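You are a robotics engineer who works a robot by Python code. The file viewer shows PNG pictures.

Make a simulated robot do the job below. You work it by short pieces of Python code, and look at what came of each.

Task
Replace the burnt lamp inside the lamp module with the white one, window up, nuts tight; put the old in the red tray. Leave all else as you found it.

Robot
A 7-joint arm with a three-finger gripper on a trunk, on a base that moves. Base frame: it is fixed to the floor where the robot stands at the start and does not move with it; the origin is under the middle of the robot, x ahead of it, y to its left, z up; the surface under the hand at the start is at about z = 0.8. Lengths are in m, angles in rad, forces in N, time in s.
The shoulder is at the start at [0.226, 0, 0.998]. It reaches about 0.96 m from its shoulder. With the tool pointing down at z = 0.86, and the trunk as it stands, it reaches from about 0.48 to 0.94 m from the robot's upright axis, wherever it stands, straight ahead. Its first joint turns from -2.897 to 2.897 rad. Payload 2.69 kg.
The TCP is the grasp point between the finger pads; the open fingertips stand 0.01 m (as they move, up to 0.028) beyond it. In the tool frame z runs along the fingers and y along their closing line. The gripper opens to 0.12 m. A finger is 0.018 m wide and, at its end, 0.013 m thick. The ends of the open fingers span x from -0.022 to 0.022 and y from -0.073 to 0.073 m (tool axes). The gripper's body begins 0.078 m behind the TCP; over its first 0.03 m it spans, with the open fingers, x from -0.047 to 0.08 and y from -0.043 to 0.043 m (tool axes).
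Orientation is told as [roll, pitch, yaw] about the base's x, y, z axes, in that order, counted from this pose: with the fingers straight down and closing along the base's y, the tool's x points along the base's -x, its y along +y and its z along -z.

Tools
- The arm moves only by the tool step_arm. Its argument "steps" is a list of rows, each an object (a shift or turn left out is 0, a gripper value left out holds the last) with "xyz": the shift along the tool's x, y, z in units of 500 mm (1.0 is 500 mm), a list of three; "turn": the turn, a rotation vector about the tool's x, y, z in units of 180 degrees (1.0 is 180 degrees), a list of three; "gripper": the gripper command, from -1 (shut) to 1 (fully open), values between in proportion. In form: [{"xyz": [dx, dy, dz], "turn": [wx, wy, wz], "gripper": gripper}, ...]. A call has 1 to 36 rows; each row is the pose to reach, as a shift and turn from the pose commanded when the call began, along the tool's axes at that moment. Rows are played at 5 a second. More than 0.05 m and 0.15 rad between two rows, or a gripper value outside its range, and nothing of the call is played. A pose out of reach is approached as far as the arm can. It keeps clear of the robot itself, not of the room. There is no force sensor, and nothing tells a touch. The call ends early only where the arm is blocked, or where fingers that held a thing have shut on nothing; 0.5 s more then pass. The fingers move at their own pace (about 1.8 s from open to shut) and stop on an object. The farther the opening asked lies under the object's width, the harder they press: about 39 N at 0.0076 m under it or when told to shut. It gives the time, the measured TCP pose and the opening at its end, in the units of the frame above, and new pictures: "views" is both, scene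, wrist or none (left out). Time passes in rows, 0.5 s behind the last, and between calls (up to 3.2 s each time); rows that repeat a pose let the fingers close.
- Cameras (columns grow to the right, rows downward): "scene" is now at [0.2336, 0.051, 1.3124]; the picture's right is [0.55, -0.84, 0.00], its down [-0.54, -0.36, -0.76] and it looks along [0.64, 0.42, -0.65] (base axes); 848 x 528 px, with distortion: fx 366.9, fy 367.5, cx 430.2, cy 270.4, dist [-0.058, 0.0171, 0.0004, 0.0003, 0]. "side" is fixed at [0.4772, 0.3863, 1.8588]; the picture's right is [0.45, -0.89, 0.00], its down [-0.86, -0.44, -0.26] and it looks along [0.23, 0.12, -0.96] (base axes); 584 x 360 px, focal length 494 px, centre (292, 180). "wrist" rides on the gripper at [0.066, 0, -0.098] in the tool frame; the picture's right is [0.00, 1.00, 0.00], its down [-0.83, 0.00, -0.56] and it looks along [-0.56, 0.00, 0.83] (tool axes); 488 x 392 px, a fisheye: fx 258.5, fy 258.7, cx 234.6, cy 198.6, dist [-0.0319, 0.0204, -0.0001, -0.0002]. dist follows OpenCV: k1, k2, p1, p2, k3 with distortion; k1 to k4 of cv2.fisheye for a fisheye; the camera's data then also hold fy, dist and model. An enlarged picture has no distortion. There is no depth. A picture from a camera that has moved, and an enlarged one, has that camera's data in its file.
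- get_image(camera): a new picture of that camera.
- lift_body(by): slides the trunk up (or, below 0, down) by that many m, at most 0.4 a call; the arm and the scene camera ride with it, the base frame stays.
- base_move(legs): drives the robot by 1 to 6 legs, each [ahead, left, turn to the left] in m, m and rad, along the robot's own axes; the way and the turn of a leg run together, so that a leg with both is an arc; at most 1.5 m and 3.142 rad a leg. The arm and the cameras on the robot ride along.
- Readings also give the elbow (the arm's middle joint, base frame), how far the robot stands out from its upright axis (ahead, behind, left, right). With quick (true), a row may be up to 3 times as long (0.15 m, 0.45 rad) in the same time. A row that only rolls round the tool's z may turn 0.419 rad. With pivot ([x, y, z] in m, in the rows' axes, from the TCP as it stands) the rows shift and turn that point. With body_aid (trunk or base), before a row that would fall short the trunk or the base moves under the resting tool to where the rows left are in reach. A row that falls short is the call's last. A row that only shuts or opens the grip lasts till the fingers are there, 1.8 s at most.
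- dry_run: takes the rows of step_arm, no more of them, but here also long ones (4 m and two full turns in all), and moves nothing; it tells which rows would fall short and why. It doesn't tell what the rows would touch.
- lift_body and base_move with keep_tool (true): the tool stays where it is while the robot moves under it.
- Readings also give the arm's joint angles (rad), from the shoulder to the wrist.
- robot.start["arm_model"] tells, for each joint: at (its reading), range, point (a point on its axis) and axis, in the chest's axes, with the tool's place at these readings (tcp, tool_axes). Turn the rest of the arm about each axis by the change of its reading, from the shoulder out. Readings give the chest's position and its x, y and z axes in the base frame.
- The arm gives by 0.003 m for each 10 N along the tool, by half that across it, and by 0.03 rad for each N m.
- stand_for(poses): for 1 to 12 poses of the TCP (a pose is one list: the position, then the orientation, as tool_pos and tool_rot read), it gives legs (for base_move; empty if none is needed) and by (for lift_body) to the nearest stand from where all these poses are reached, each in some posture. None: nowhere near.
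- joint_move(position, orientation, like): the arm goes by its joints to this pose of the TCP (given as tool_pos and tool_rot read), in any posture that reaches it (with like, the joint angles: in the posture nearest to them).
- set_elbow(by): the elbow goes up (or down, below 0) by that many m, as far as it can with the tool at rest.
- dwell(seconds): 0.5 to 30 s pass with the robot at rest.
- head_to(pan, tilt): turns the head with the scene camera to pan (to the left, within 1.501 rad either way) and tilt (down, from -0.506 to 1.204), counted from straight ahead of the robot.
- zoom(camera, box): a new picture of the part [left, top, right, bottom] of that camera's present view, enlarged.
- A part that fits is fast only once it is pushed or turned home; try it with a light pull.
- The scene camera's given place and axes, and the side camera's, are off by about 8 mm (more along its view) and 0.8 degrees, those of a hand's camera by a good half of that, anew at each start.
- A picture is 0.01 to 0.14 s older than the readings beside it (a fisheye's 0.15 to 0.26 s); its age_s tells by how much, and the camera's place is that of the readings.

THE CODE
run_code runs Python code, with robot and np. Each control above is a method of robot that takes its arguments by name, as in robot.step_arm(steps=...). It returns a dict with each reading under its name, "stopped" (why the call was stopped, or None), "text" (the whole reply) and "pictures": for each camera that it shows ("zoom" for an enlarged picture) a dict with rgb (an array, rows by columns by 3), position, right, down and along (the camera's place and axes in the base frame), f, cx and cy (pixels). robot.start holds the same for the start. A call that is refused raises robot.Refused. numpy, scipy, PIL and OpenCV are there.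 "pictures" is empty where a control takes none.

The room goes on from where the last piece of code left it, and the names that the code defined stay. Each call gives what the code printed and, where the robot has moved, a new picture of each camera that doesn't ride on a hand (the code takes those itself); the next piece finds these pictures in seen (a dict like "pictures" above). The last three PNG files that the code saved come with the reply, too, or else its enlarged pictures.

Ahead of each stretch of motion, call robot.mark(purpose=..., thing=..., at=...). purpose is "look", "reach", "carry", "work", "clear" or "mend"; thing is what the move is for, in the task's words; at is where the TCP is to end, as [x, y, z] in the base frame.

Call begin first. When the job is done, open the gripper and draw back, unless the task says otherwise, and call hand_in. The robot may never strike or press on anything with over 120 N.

Request:
begin()

```text
The code runs in /workdir/runs/start0.
time_s: 0.0
tool_pos: [0.6272, -0.1548, 0.9517]
tool_rot: [-0.001, -0.001, -0.001]
finger_gap: 0.1201
joint angles: [1.401, 1.892, -1.285, 1.923, -1.168, 1.714, -2.545]
elbow: [0.3157, -0.3276, 1.1221]
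trunk travel left (down, up): [-0.575, 0.038]
robot x, y, heading: [-0.0003, 0.0027, 0.002]
stands out: [0.678, 0.306, 0.306, 0.402]
chest position: [0.1258, 0.0003, 0.9979]
chest axes: [[1.0, 0.0, 0.0], [0.0, 1.0, 0.0], [0.0, 0.0, 1.0]]
head pan, tilt: [0.581, 0.702]
at 0 s; pictures: scene, side
```

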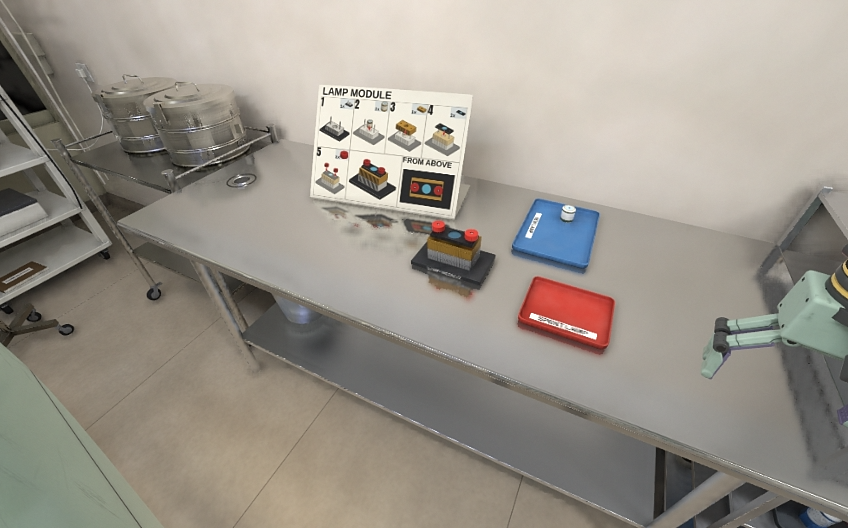

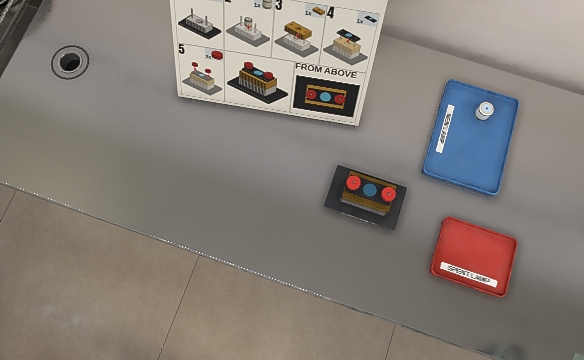

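```python
from PIL import Image
print(robot.start.keys())
print(robot.start['arm_model'])
def sv(p,name):
    Image.fromarray(p['rgb']).save(name)
r=robot.zoom(camera='scene',box=[305,80,480,220]); sv(r['pictures']['zoom'],'z1.png'); print(r['text'])
r=robot.zoom(camera='scene',box=[400,205,510,295]); sv(r['pictures']['zoom'],'z2.png')
r=robot.zoom(camera='side',box=[310,150,420,240]); sv(r['pictures']['zoom'],'z3.png')
print({k:v for k,v in r['pictures']['zoom'].items() if k!='rgb'})
```

```text
dict_keys(['stopped', 'text', 'time_s', 'tool_pos', 'tool_rot', 'finger_gap', 'joint angles', 'elbow', 'trunk travel left (down, up)', 'robot x, y, heading', 'stands out', 'chest position', 'chest axes', 'head pan, tilt', 'pictures', 'arm_model'])
{'at': [1.40132, 1.89124, -1.28386, 1.92283, -1.16763, 1.71461, -2.54399], 'range': [[-2.86234, 2.86234], [-1.15192, 2.16421], [-2.56563, 2.56563], [0.03491, 2.56563], [-2.86234, 2.86234], [-2.00713, 2.00713], [-3.00197, 3.00197]], 'point': [[0.1, 0.0, 0.1], [0.1, 0.0, 0.0], [0.1173, -0.101, 0.034], [0.1904, -0.328, 0.1229], [0.3013, -0.2918, 0.1531], [0.5016, -0.1555, 0.1882], [0.5016, -0.1555, 0.1182]], 'axis': [[0.0, 0.0, -1.0], [-0.9857, -0.1686, 0.0], [0.16, -0.9355, 0.315], [-0.3298, 0.2501, 0.9103], [0.8181, 0.5568, 0.1435], [-0.5627, 0.8267, 0.0], [0.0001, 0.0, -1.0]], 'slides': [False, False, False, False, False, False, False], 'tcp': [0.5016, -0.1554, -0.0472], 'tool_axes': [[-1.0, -0.0001, -0.0001], [-0.0001, 1.0, 0.0], [0.0001, 0.0, -1.0]]}
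3.66 times; it has an f, cx and cy of its own
{'position': array([0.4772, 0.3863, 1.8588]), 'right': array([ 0.4535, -0.8913,  0.    ]), 'down': array([-0.8599, -0.4375, -0.2629]), 'along': array([ 0.2343,  0.1192, -0.9648]), 'f': 1978.2, 'cx': 0.0, 'cy': 120.0, 'age_s': 0.097}
at 0 s; pictures: z1.png, z2.png, z3.png
```

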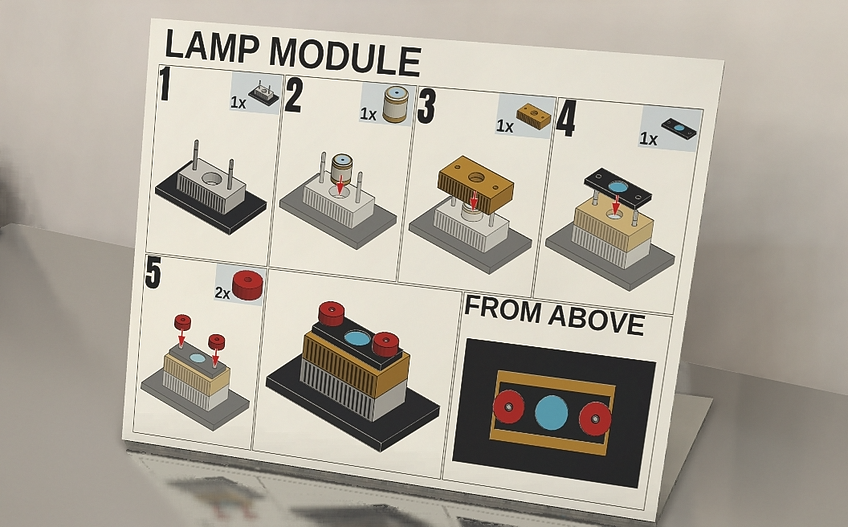

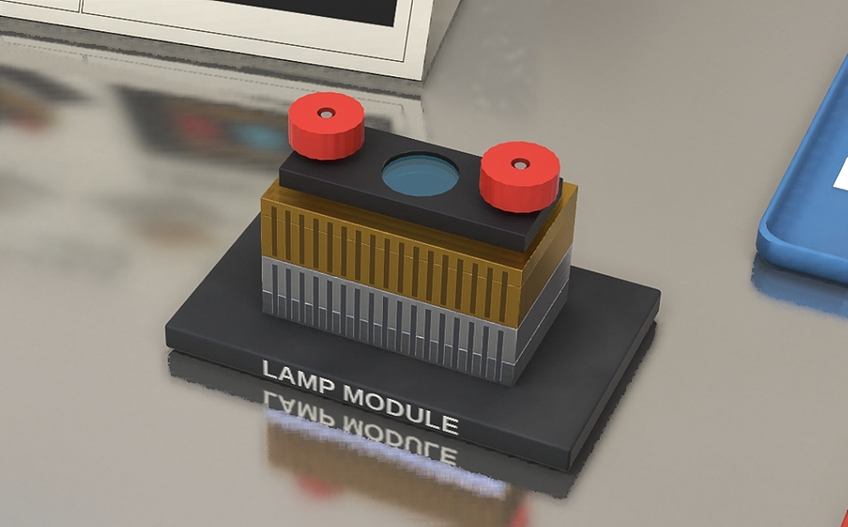

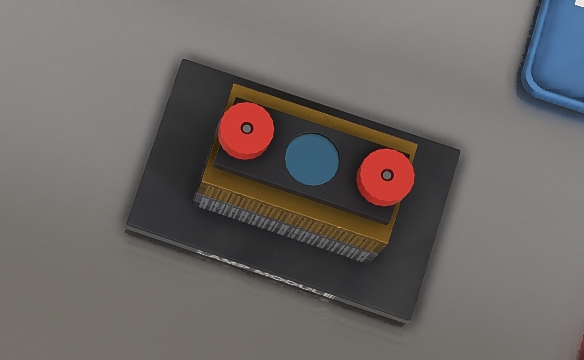

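```python
r=robot.zoom(camera='scene',box=[312,95,395,150]); sv(r['pictures']['zoom'],'z1.png'); print(r['text'])
r=robot.zoom(camera='scene',box=[385,100,470,160]); sv(r['pictures']['zoom'],'z2.png')
r=robot.zoom(camera='scene',box=[535,190,605,235]); sv(r['pictures']['zoom'],'z3.png');print(r['text'])
```

```text
9.18 times; it has an f, cx and cy of its own
11.46 times; it has an f, cx and cy of its own
at 0 s; pictures: z1.png, z2.png, z3.png
```

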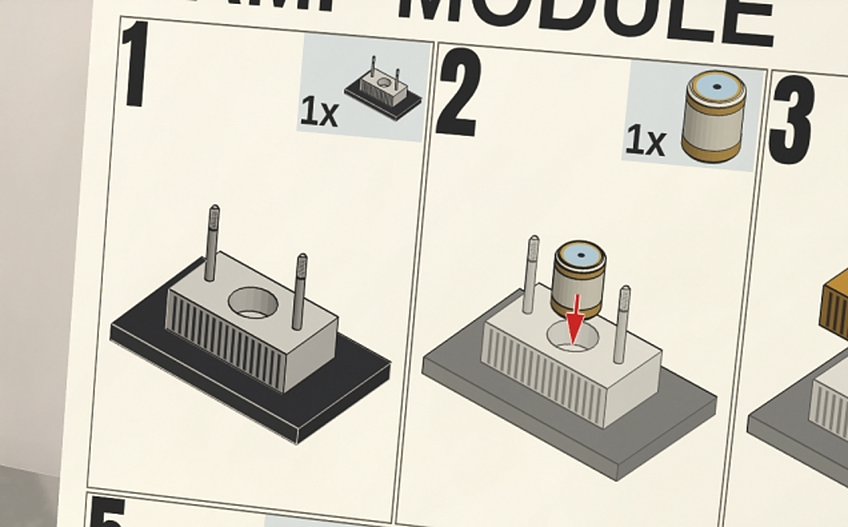

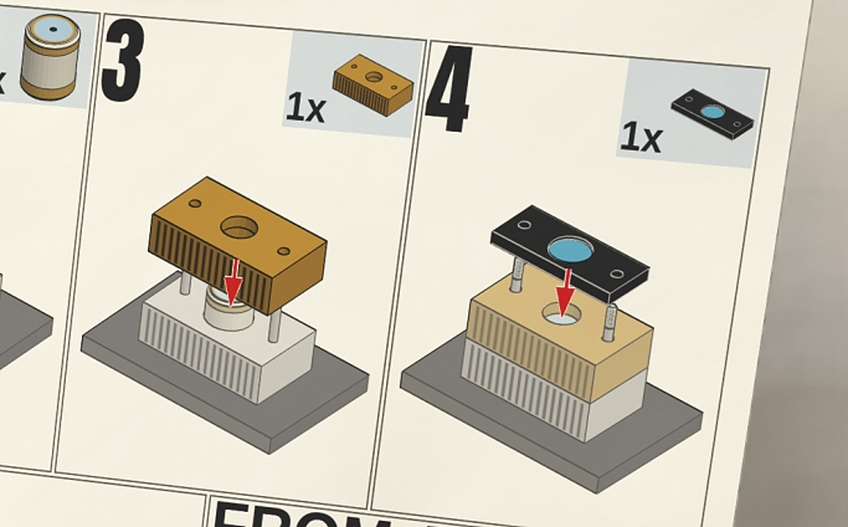

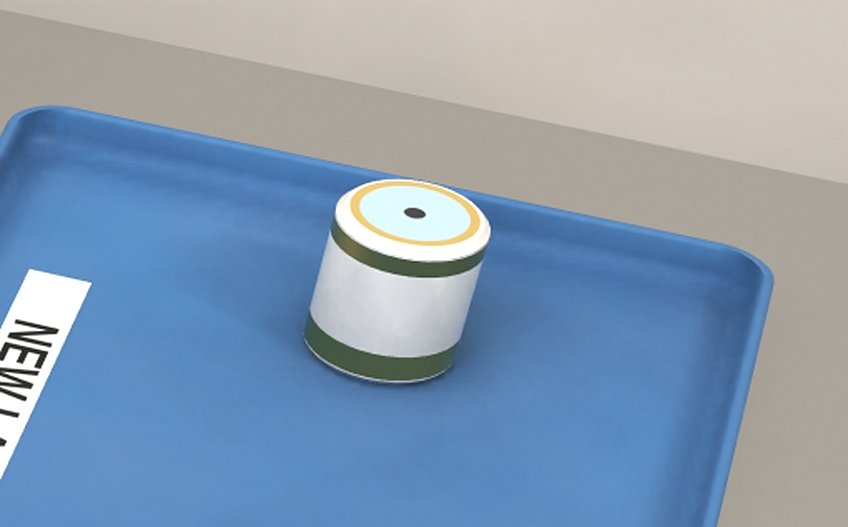

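```python
import cv2, pickle
from scipy.spatial.transform import Rotation as Rot
def ray(p,u,v):
    if 'dist' in p and p.get('dist') is not None:
        K=np.array([[p['f'],0,p['cx']],[0,p.get('fy',p['f']),p['cy']],[0,0,1.]])
        pt=np.array([[[u,v]]],float)
        if 'fish' in str(p.get('model','')):
            x,y=cv2.fisheye.undistortPoints(pt,K,np.array(p['dist'],float)[:4])[0,0]
        else:
            x,y=cv2.undistortPoints(pt,K,np.array(p['dist'],float))[0,0]
    else:
        x=(u-p['cx'])/p['f']; y=(v-p['cy'])/p['f']
    d=np.array(p['along'])+x*np.array(p['right'])+y*np.array(p['down'])
    return np.array(p['position']), d/np.linalg.norm(d)
def onz(p,u,v,z):
    o,d=ray(p,u,v); return o+d*(z-o[2])/d[2]
def tri(*rays):
    A=np.zeros((3,3));b=np.zeros(3)
    for o,d in rays:
        M=np.eye(3)-np.outer(d,d);A+=M;b+=M@o
    x=np.linalg.solve(A,b)
    return x,[np.linalg.norm(np.cross(x-o,d)) for o,d in rays]
def Z(cam,box,name=None):
    p=robot.zoom(camera=cam,box=box)['pictures']['zoom']
    if name: sv(p,name)
    return p
np.set_printoptions(precision=4,suppress=True)
S0=Z('scene',[400,205,510,295]); D0=Z('side',[310,150,420,240])
for n,a,b in [('nutL',(326.5,112.5),(246.5,128)),('nutR',(520.5,163.5),(386.5,175)),('baseFL',(166,325),(125,231)),('baseFR',(570,449),(411,320)),('baseBR',(661,290),(461,150)),('brassFR',(523,271),(387,243)),('brassFL',(261,197),(201,184)),('brassBR',(578,185),(417,143))]:
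    print(n,*tri(ray(S0,*a),ray(D0,*b)))
w=robot.get_image(camera='wrist')['pictures']['wrist']; sv(w,'w.png')
print({k:v for k,v in w.items() if k!='rgb'})
DL=Z('side',[440,80,530,140],'z1.png')
SL=Z('scene',[535,190,605,235])
G=Z('scene',[660,250,848,440],'z2.png')
```

```text
nutL [0.766  0.3881 0.9011] [np.float64(0.005835901800701921), np.float64(0.005835901800702091)]
nutR [0.7748 0.3159 0.9019] [np.float64(0.005341989881961729), np.float64(0.00534198988196155)]
baseFL [0.7082 0.4209 0.8301] [np.float64(0.007847658898148143), np.float64(0.007847658898147874)]
baseFR [0.7313 0.2675 0.8294] [np.float64(0.005323891525959834), np.float64(0.005323891525959761)]
baseBR [0.8282 0.2804 0.8287] [np.float64(0.005555713415379035), np.float64(0.005555713415378981)]
brassFR [0.7497 0.2996 0.8793] [np.float64(0.005465669231583485), np.float64(0.005465669231583469)]
brassFL [0.7355 0.3961 0.88  ] [np.float64(0.006398693987670956), np.float64(0.006398693987670925)]
brassBR [0.8043 0.3072 0.8793] [np.float64(0.0053951981688018635), np.float64(0.005395198168801812)]
{'position': array([ 0.5605, -0.1565,  1.051 ]), 'right': array([-0.0053,  1.    , -0.0008]), 'down': array([0.8308, 0.0048, 0.5565]), 'along': array([ 0.5565,  0.0023, -0.8308]), 'f': 258.5, 'cx': 234.6, 'cy': 198.6, 'fy': 258.7, 'dist': array([-0.0319,  0.0204, -0.0001, -0.0002]), 'model': 'fisheye', 'age_s': 0.223}
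at 0 s; pictures: w.png, z1.png, z2.png
```

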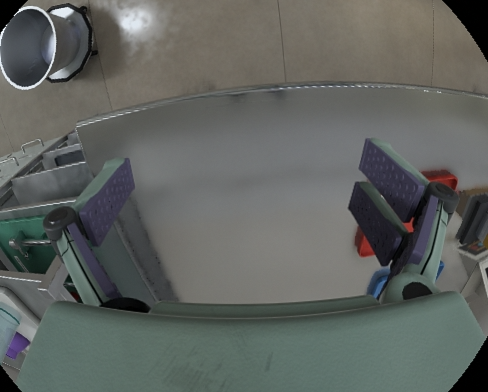

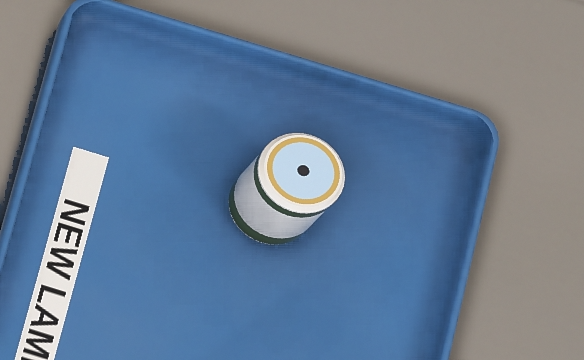

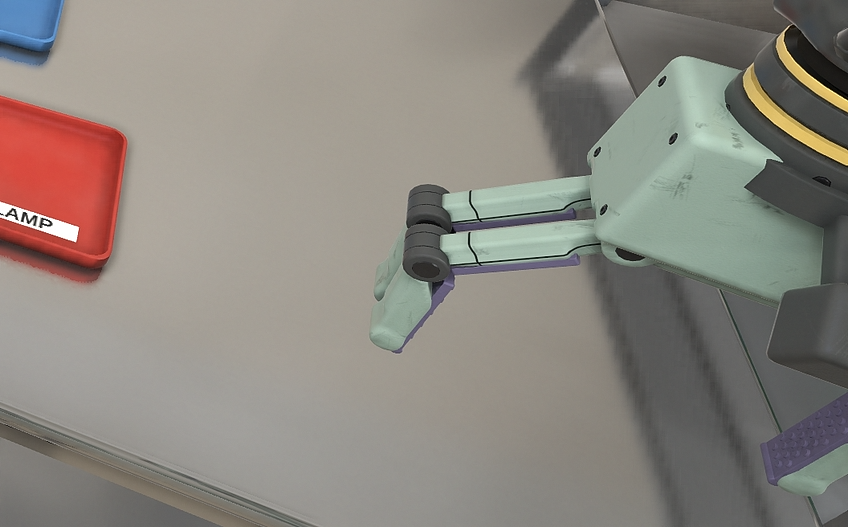

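```python
sc=robot.start['pictures']['scene']; sd=robot.start['pictures']['side']
print({k:v for k,v in sc.items() if k!='rgb'})
print('lamp',*tri(ray(SL,414.5,213),ray(DL,303.5,170.5)))
for n,a in [('edge1',(0,184)),('edge2',(200,254)),('edge3',(400,323)),('edge4',(500,358)),('redc',(473,256)),('red1',(445,216)),('red2',(518,238)),('red3',(505,297)),('red4',(430,272)),('blue1',(448,79)),('blue2',(519,97)),('blue3',(497,196)),('blue4',(421,174)),('card1',(177,96)),('card2',(358,125)),('back',(584,85)),('hole',(70,62))]:
    print(n,onz(sd,*a,0.81))
for n,a in [('edge1',(118,224)),('edge2',(300,295)),('edge3',(500,373)),('edge4',(700,452)),('cardTL',(319,85)),('cardBL',(310,198)),('cardBR',(456,218))]:
    print(n,onz(sc,*a,0.81))
print('leg',onz(sc,254,370,0), 'green', onz(sc,0,345,0.8),onz(sc,165,527,0.8),onz(sc,0,345,1.2),onz(sc,165,527,1.2))
W1=Z('wrist',[30,130,170,270],'z1.png');W2=Z('wrist',[330,130,470,280],'z2.png')
print({k:v for k,v in W1.items() if k!='rgb'})
W0=w
```

```text
{'position': array([0.2336, 0.051 , 1.3124]), 'right': array([ 0.5497, -0.8354,  0.    ]), 'down': array([-0.5397, -0.3551, -0.7633]), 'along': array([ 0.6377,  0.4196, -0.646 ]), 'f': 366.9, 'cx': 430.2, 'cy': 270.4, 'fy': 367.5, 'dist': array([-0.058 ,  0.0171,  0.0004,  0.0003,  0.    ]), 'model': 'radial', 'age_s': 0.026}
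lamp [1.0625 0.198  0.8553] [np.float64(0.00599001173287406), np.float64(0.005990011732874128)]
edge1 [0.4333 1.0826 0.81  ]
edge2 [0.4994 0.6156 0.81  ]
edge3 [0.5625 0.1828 0.81  ]
edge4 [ 0.5916 -0.0227  0.81  ]
redc [0.757  0.1001 0.81  ]
red1 [0.8098 0.1855 0.81  ]
red2 [0.8361 0.0287 0.81  ]
red3 [0.7082 0.0103 0.81  ]
red4 [0.685  0.1681 0.81  ]
blue1 [1.1138 0.3027 0.81  ]
blue2 [1.1457 0.1396 0.81  ]
blue3 [0.9023 0.1013 0.81  ]
blue4 [0.8732 0.2685 0.81  ]
card1 [0.7905 0.8431 0.81  ]
card2 [0.9149 0.4411 0.81  ]
back [1.2427 0.0157 0.81  ]
hole [0.7515 1.1115 0.81  ]
edge1 [0.4391 1.1592 0.81  ]
edge2 [0.5252 0.5512 0.81  ]
edge3 [0.5789 0.1444 0.81  ]
edge4 [ 0.6117 -0.1424  0.81  ]
cardTL [1.7125 1.7583 0.81  ]
cardBL [0.8062 0.8299 0.81  ]
cardBR [0.9386 0.436  0.81  ]
leg [0.5716 1.1696 0.    ] green [0.135  0.9224 0.8   ] [0.1606 0.3884 0.8   ] [0.212  0.2421 1.2   ] [0.2176 0.125  1.2   ]
{'position': array([ 0.5605, -0.1565,  1.051 ]), 'right': array([-0.0053,  1.    , -0.0008]), 'down': array([0.8308, 0.0048, 0.5565]), 'along': array([ 0.5565,  0.0023, -0.8308]), 'f': 597.7, 'cx': 640.7, 'cy': 239.1, 'age_s': 0.223}
at 0 s; pictures: z1.png, z2.png
```

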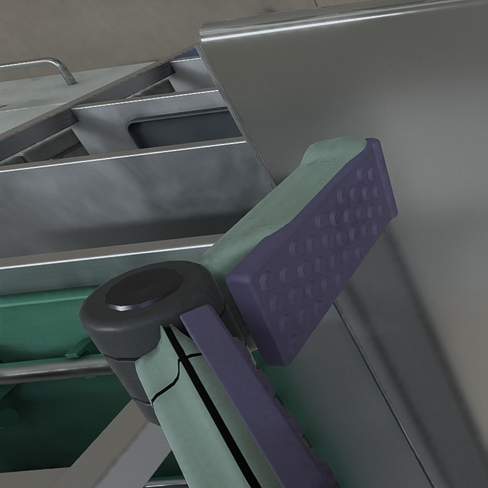

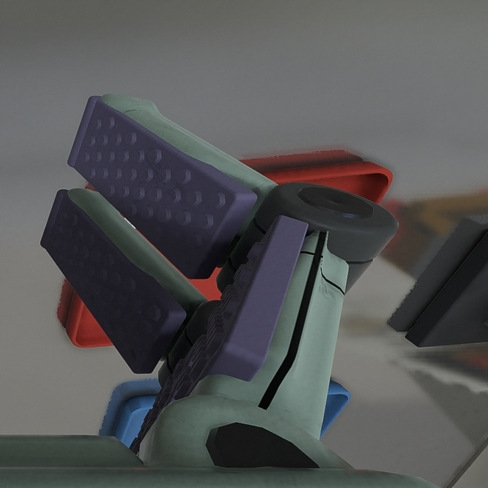

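```python
print(robot.start['tool_pos'],robot.start['tool_rot'])
Z('scene',[0,300,330,528],'z1.png')
Z('wrist',[0,0,488,130],'z2.png')
print('bucket',onz(W0,70,45,0.05))
R0=np.diag([-1.,1,-1])
def Rt(rpy): return Rot.from_euler('xyz',rpy).as_matrix()@R0
a=np.arctan2(0.066,0.098)
Cn=np.array([[0,1,0],[-np.cos(a),0,-np.sin(a)],[-np.sin(a),0,np.cos(a)]]).T  # cam->tool
cn=np.array([0.066,0,-0.098])
def camdir(p,u,v):
    o,d=ray(p,u,v); M=np.array([p['right'],p['down'],p['along']]).T
    d=np.linalg.solve(M,d); return d/d[2]
for p,uv,y in [(W1,(378,139),-.06),(W1,(398,215),-.06),(W2,(90,96),.06),(W2,(67,165),.06),(W2,(58,190),.06),(W2,(40,245),.06),(W1,(250,283),-.06),(W1,(285,366),-.06),(W2,(236,194),.06),(W2,(192,278),.06),(W2,(168,313),.06),(W2,(135,372),.06)]:
    d=Cn@camdir(p,*uv); print(uv,cn+d*y/d[1])
print(robot.stand_for(poses=[[0.77,0.35,0.9,0,0,0],[1.0625,0.198,0.85,0,0,0],[1.0625,0.198,0.96,0,0,0],[0.757,0.1,0.85,0,0,0],[0.66,0.52,0.83,0,0,0]]))
```

```text
[0.6272, -0.1548, 0.9517] [-0.001, -0.001, -0.001]
bucket [ 0.4623 -0.8463  0.05  ]
(378, 139) [ 0.0087 -0.06    0.028 ]
(398, 215) [-0.0116 -0.06    0.0279]
(90, 96) [0.0305 0.06   0.004 ]
(67, 165) [0.0138 0.06   0.0041]
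(58, 190) [0.0069 0.06   0.0045]
(40, 245) [-0.0097  0.06    0.0045]
(250, 283) [ 0.0091 -0.06   -0.0256]
(285, 366) [-0.0081 -0.06   -0.0263]
(236, 194) [ 0.0312  0.06   -0.0388]
(192, 278) [ 0.0162  0.06   -0.0394]
(168, 313) [ 0.008   0.06   -0.0387]
(135, 372) [-0.007   0.06   -0.0388]
{'stopped': None, 'text': 'legs: [[0.3, 0.225, 0.0]]\nby: 0.0', 'legs': [[0.3, 0.225, 0.0]], 'by': 0.0, 'pictures': {}}
at 0 s; pictures: scene, side, z1.png, z2.png
```

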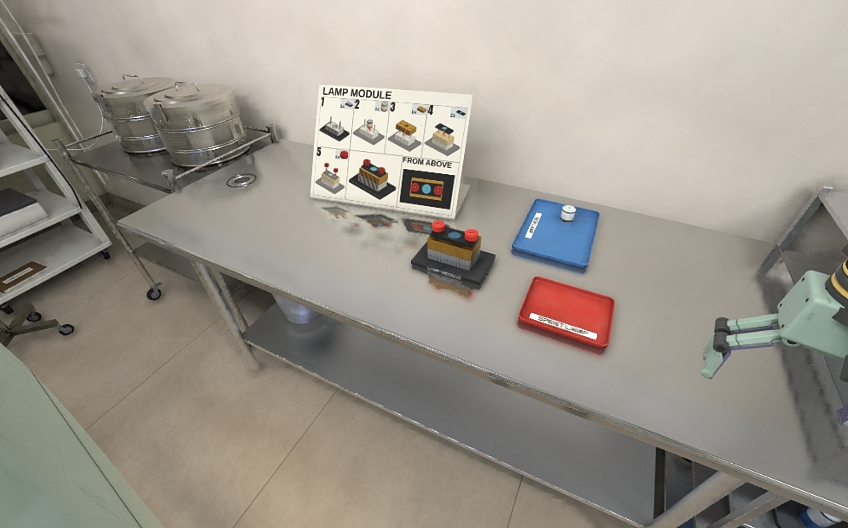

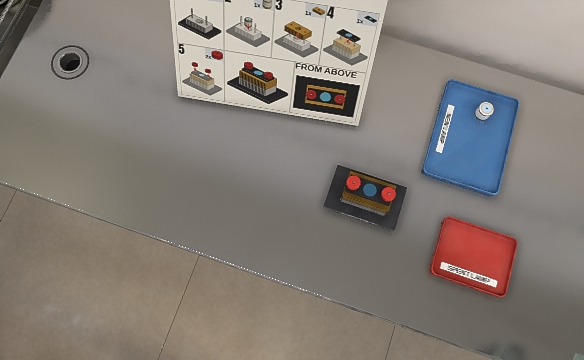

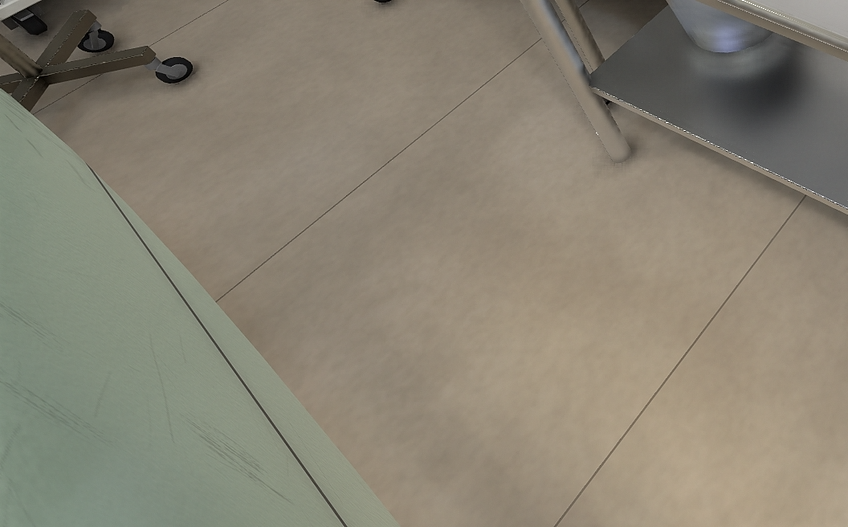

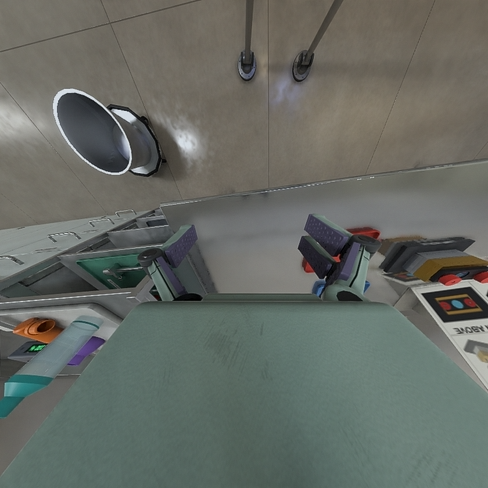

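```python
p=Z('wrist',[0,0,488,130])
print({k:v for k,v in p.items() if k!='rgb'})
print(onz(p,247,70,0),onz(p,301,70,0),onz(p,140,150,0),onz(p,244,0,0),onz(p,488,0,0),onz(p,488,100,0))
Z('wrist',[170,0,330,60],'z1.png')
Z('side',[150,250,450,360],'z2.png')
print(onz(sd,200,359,0),onz(sd,300,359,0),onz(sd,450,359,0),onz(sc,170,527,0),onz(sc,400,527,0),onz(sc,640,527,0))
print('shelf',onz(sc,245,340,0.2),onz(sc,600,510,0.2))
```

```text
{'position': array([ 0.5605, -0.1565,  1.051 ]), 'right': array([-0.0053,  1.    , -0.0008]), 'down': array([0.8308, 0.0048, 0.5565]), 'along': array([ 0.5565,  0.0023, -0.8308]), 'f': 113.8, 'cx': 243.8, 'cy': 243.8, 'age_s': 0.223}
[ 0.115  -0.1421  0.    ] [0.1135 0.1546 0.    ] [ 0.4598 -0.9017  0.    ] [-0.0751 -0.1597  0.    ] [-0.0804  0.9532  0.    ] [0.2151 1.3095 0.    ]
[0.1943 0.6084 0.    ] [0.3551 0.2923 0.    ] [ 0.5963 -0.1818  0.    ] [0.0557 0.9023 0.    ] [0.459  0.3108 0.    ] [ 0.8606 -0.3139  0.    ]
shelf [0.587  1.1453 0.2   ] [ 0.7491 -0.158   0.2   ]
at 0 s; pictures: z1.png, z2.png
```

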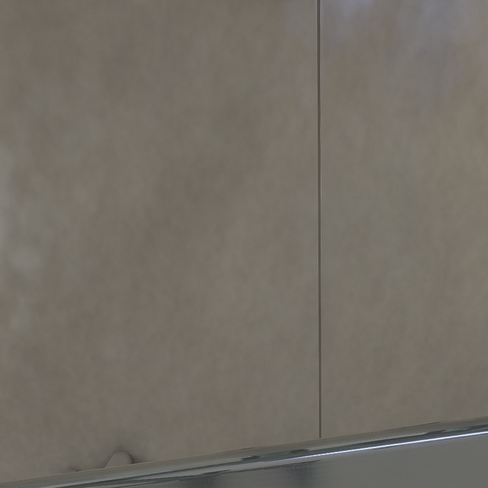

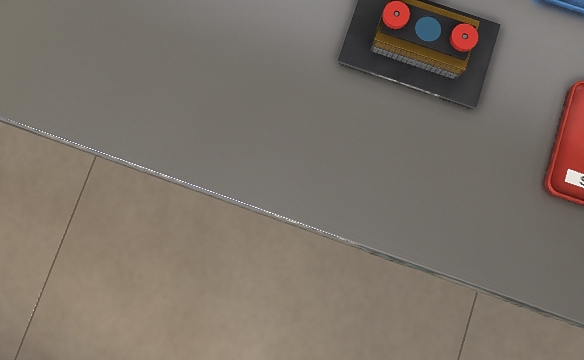

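```python
robot.mark(purpose='reach',thing='lamp module',at=[0.84,0.035,0.951])
r=robot.base_move(legs=[[0.205,0.085,0.142]]); print(r['text']); last=r
S1=Z('scene',[470,240,610,350],'z1.png')
W=robot.get_image(camera='wrist')['pictures']['wrist']; sv(W,'w.png')
print({k:v for k,v in W.items() if k!='rgb'})
```

```text
time_s: 1.9
tool_pos: [0.8406, 0.0343, 0.9517]
tool_rot: [0.0, 0.0, 0.139]
finger_gap: 0.1201
joint angles: [1.401, 1.892, -1.285, 1.923, -1.168, 1.716, -2.545]
elbow: [0.5564, -0.1815, 1.1215]
trunk travel left (down, up): [-0.575, 0.038]
robot x, y, heading: [0.194, 0.1008, 0.139]
stands out: [0.678, 0.306, 0.306, 0.402]
chest position: [0.3207, 0.1165, 0.9989]
chest axes: [[0.9902, 0.1394, -0.0002], [-0.1394, 0.9902, -0.0001], [0.0002, 0.0002, 1.0]]
head pan, tilt: [0.581, 0.702]
{'position': array([0.773 , 0.0234, 1.0493]), 'right': array([-0.1438,  0.9896, -0.0011]), 'down': array([0.8224, 0.1201, 0.5561]), 'along': array([ 0.5505,  0.0791, -0.8311]), 'f': 258.5, 'cx': 234.6, 'cy': 198.6, 'fy': 258.7, 'dist': array([-0.0319,  0.0204, -0.0001, -0.0002]), 'model': 'fisheye', 'age_s': 0.231}
at 2 s; pictures: scene, side, z1.png, w.png
```

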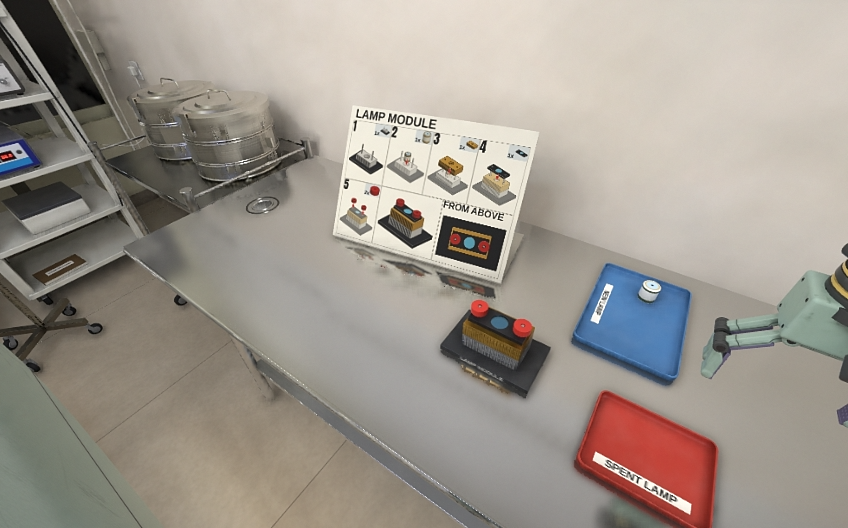

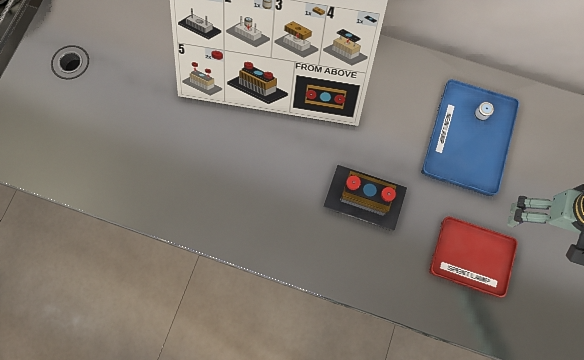

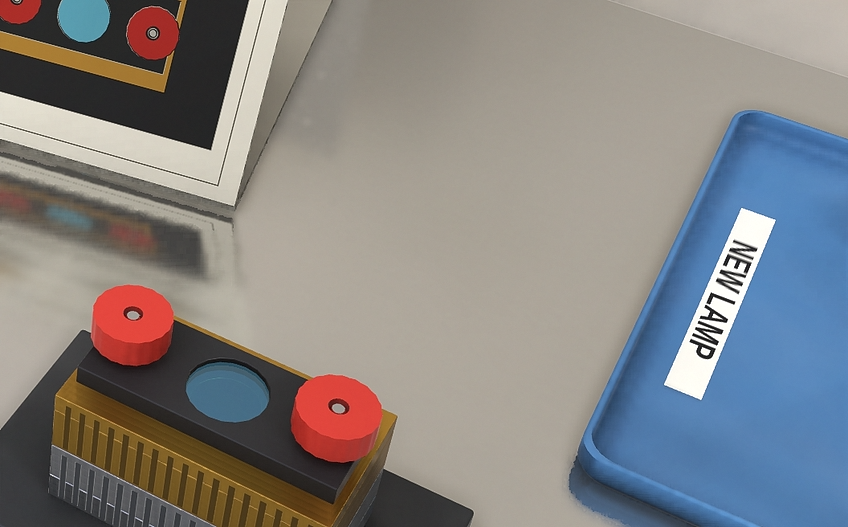

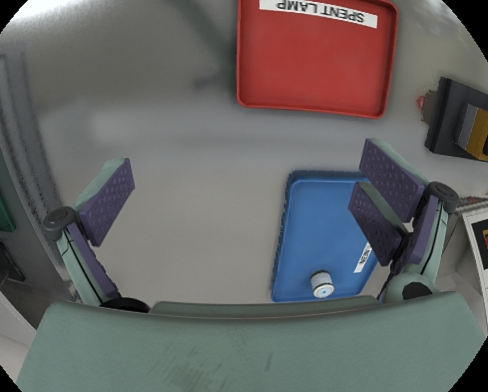

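```python
S1=Z('scene',[435,290,555,400],'z1.png')
SL1=Z('scene',[560,250,700,390],'z2.png')
W1_=W
WA=Z('wrist',[230,0,410,130],'z3.png')
print({k:v for k,v in S1.items() if k!='rgb'});print({k:v for k,v in WA.items() if k!='rgb'})
```

```text
{'position': array([0.4208, 0.1832, 1.3123]), 'right': array([ 0.6607, -0.7506,  0.    ]), 'down': array([-0.4851, -0.427 , -0.7631]), 'along': array([ 0.5728,  0.5042, -0.6462]), 'f': 1735.0, 'cx': 113.8, 'cy': -92.8, 'age_s': 0.034}
{'position': array([0.773 , 0.0234, 1.0493]), 'right': array([-0.1438,  0.9896, -0.0011]), 'down': array([0.8224, 0.1201, 0.5561]), 'along': array([ 0.5505,  0.0791, -0.8311]), 'f': 427.8, 'cx': 9.6, 'cy': 572.6, 'age_s': 0.231}
at 2 s; pictures: z1.png, z2.png, z3.png
```

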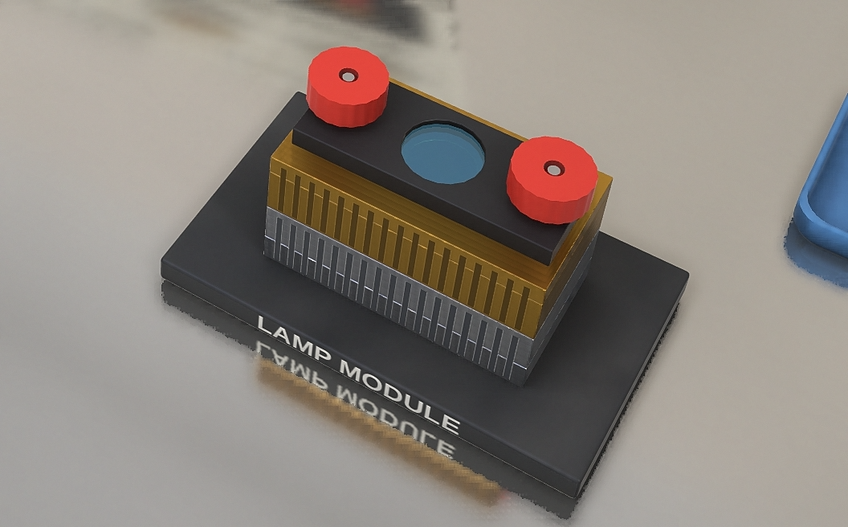

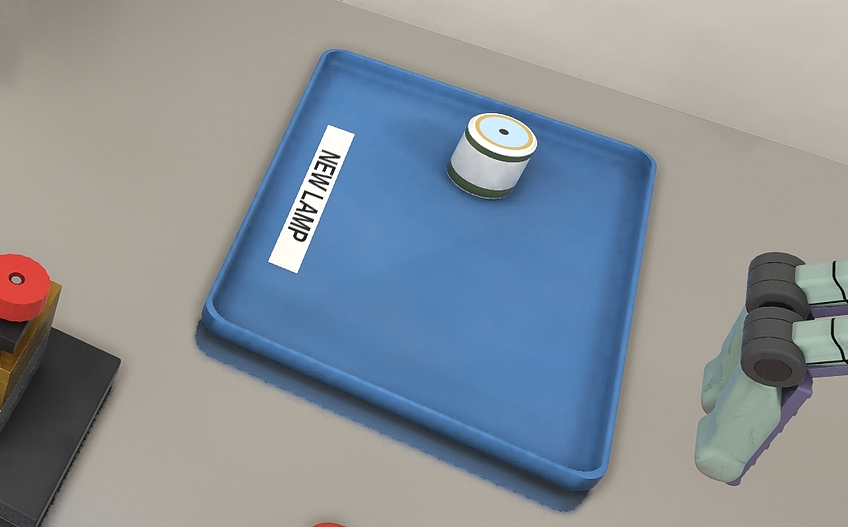

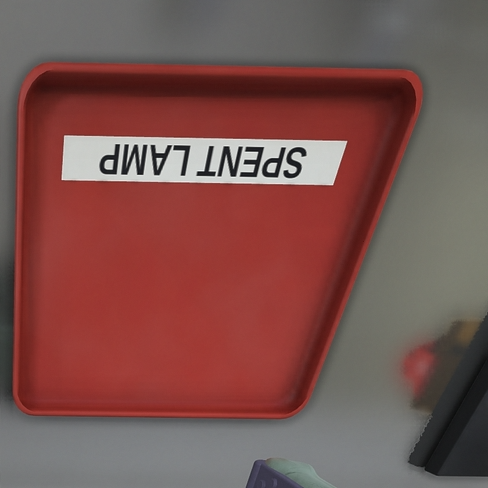

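```python
GS=Z('scene',[690,300,848,440],'z1.png')
GD=Z('side',[490,180,584,260],'z2.png')
Wa=Z('wrist',[70,150,150,255]);Wb=Z('wrist',[340,130,440,270])
Image.fromarray(np.hstack([Wa['rgb'],Wb['rgb']])).resize((1952,976),Image.LANCZOS).save('z3.png')
```

```text
at 2 s; pictures: z1.png, z2.png, z3.png
```

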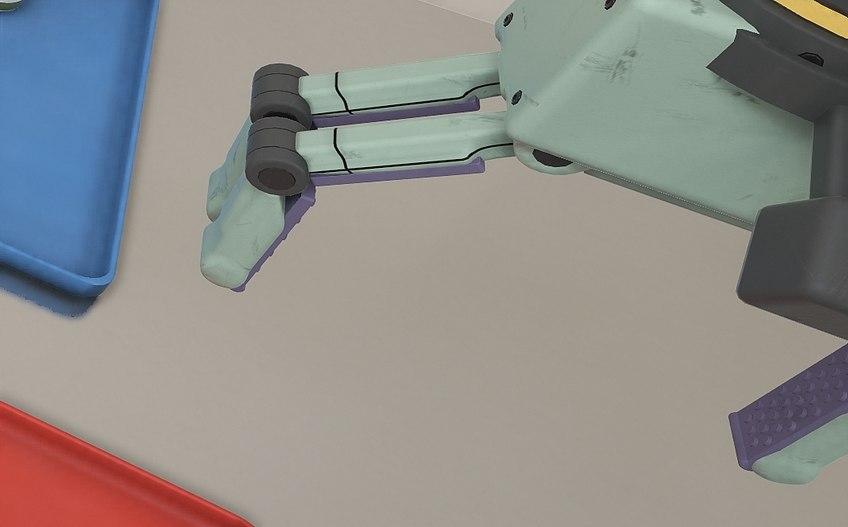

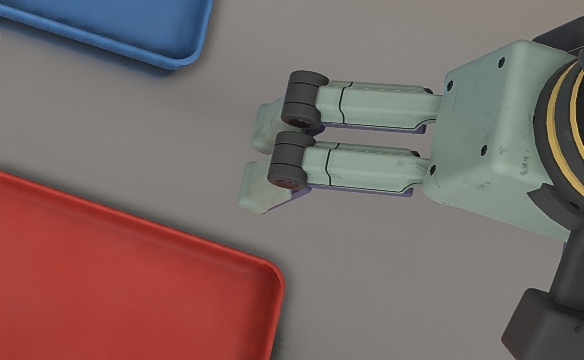

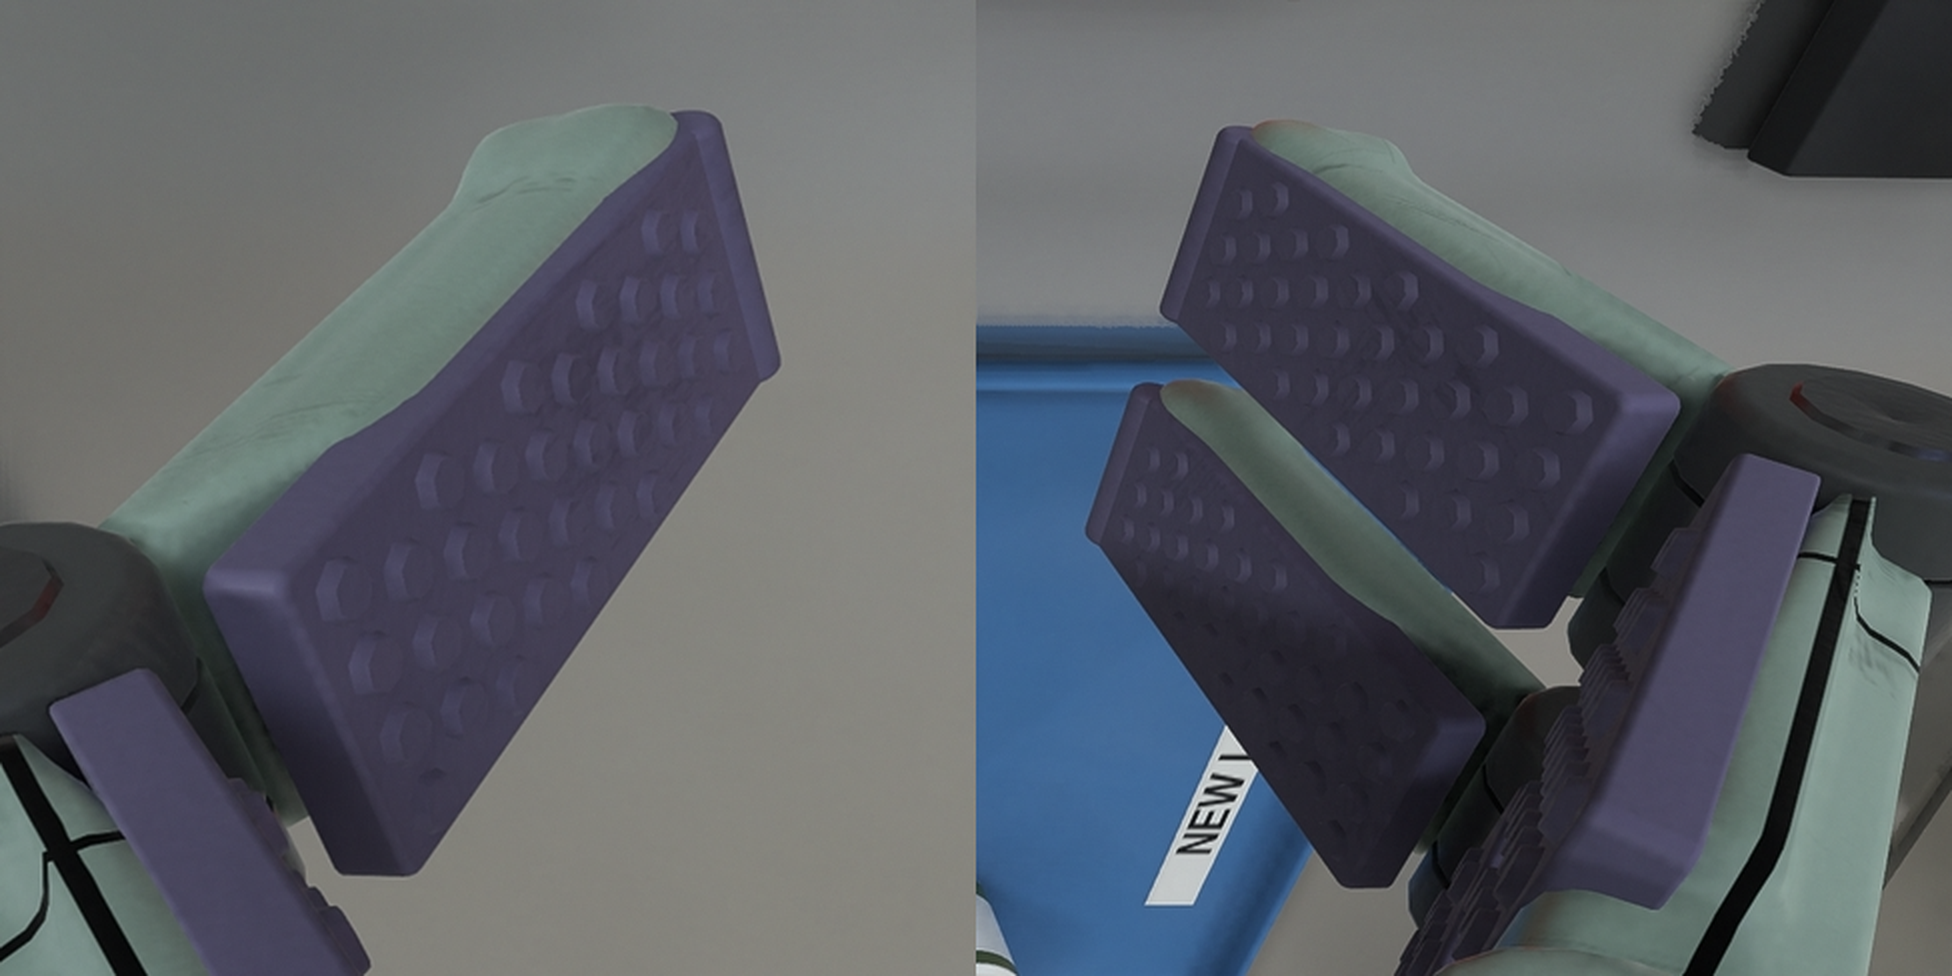

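```python
SR1=Z('scene',[570,410,720,525],'z1.png')
DR=Z('side',[425,235,520,300]);DB=Z('side',[410,95,510,160])
Image.fromarray(np.vstack([DR['rgb'],DB['rgb']])).save('z2.png')
WB=Z('wrist',[300,230,385,305]);WC=Z('wrist',[415,70,488,165])
Image.fromarray(np.hstack([WB['rgb'],WC['rgb']])).save('z3.png')
```

```text
at 2 s; pictures: z1.png, z2.png, z3.png
```

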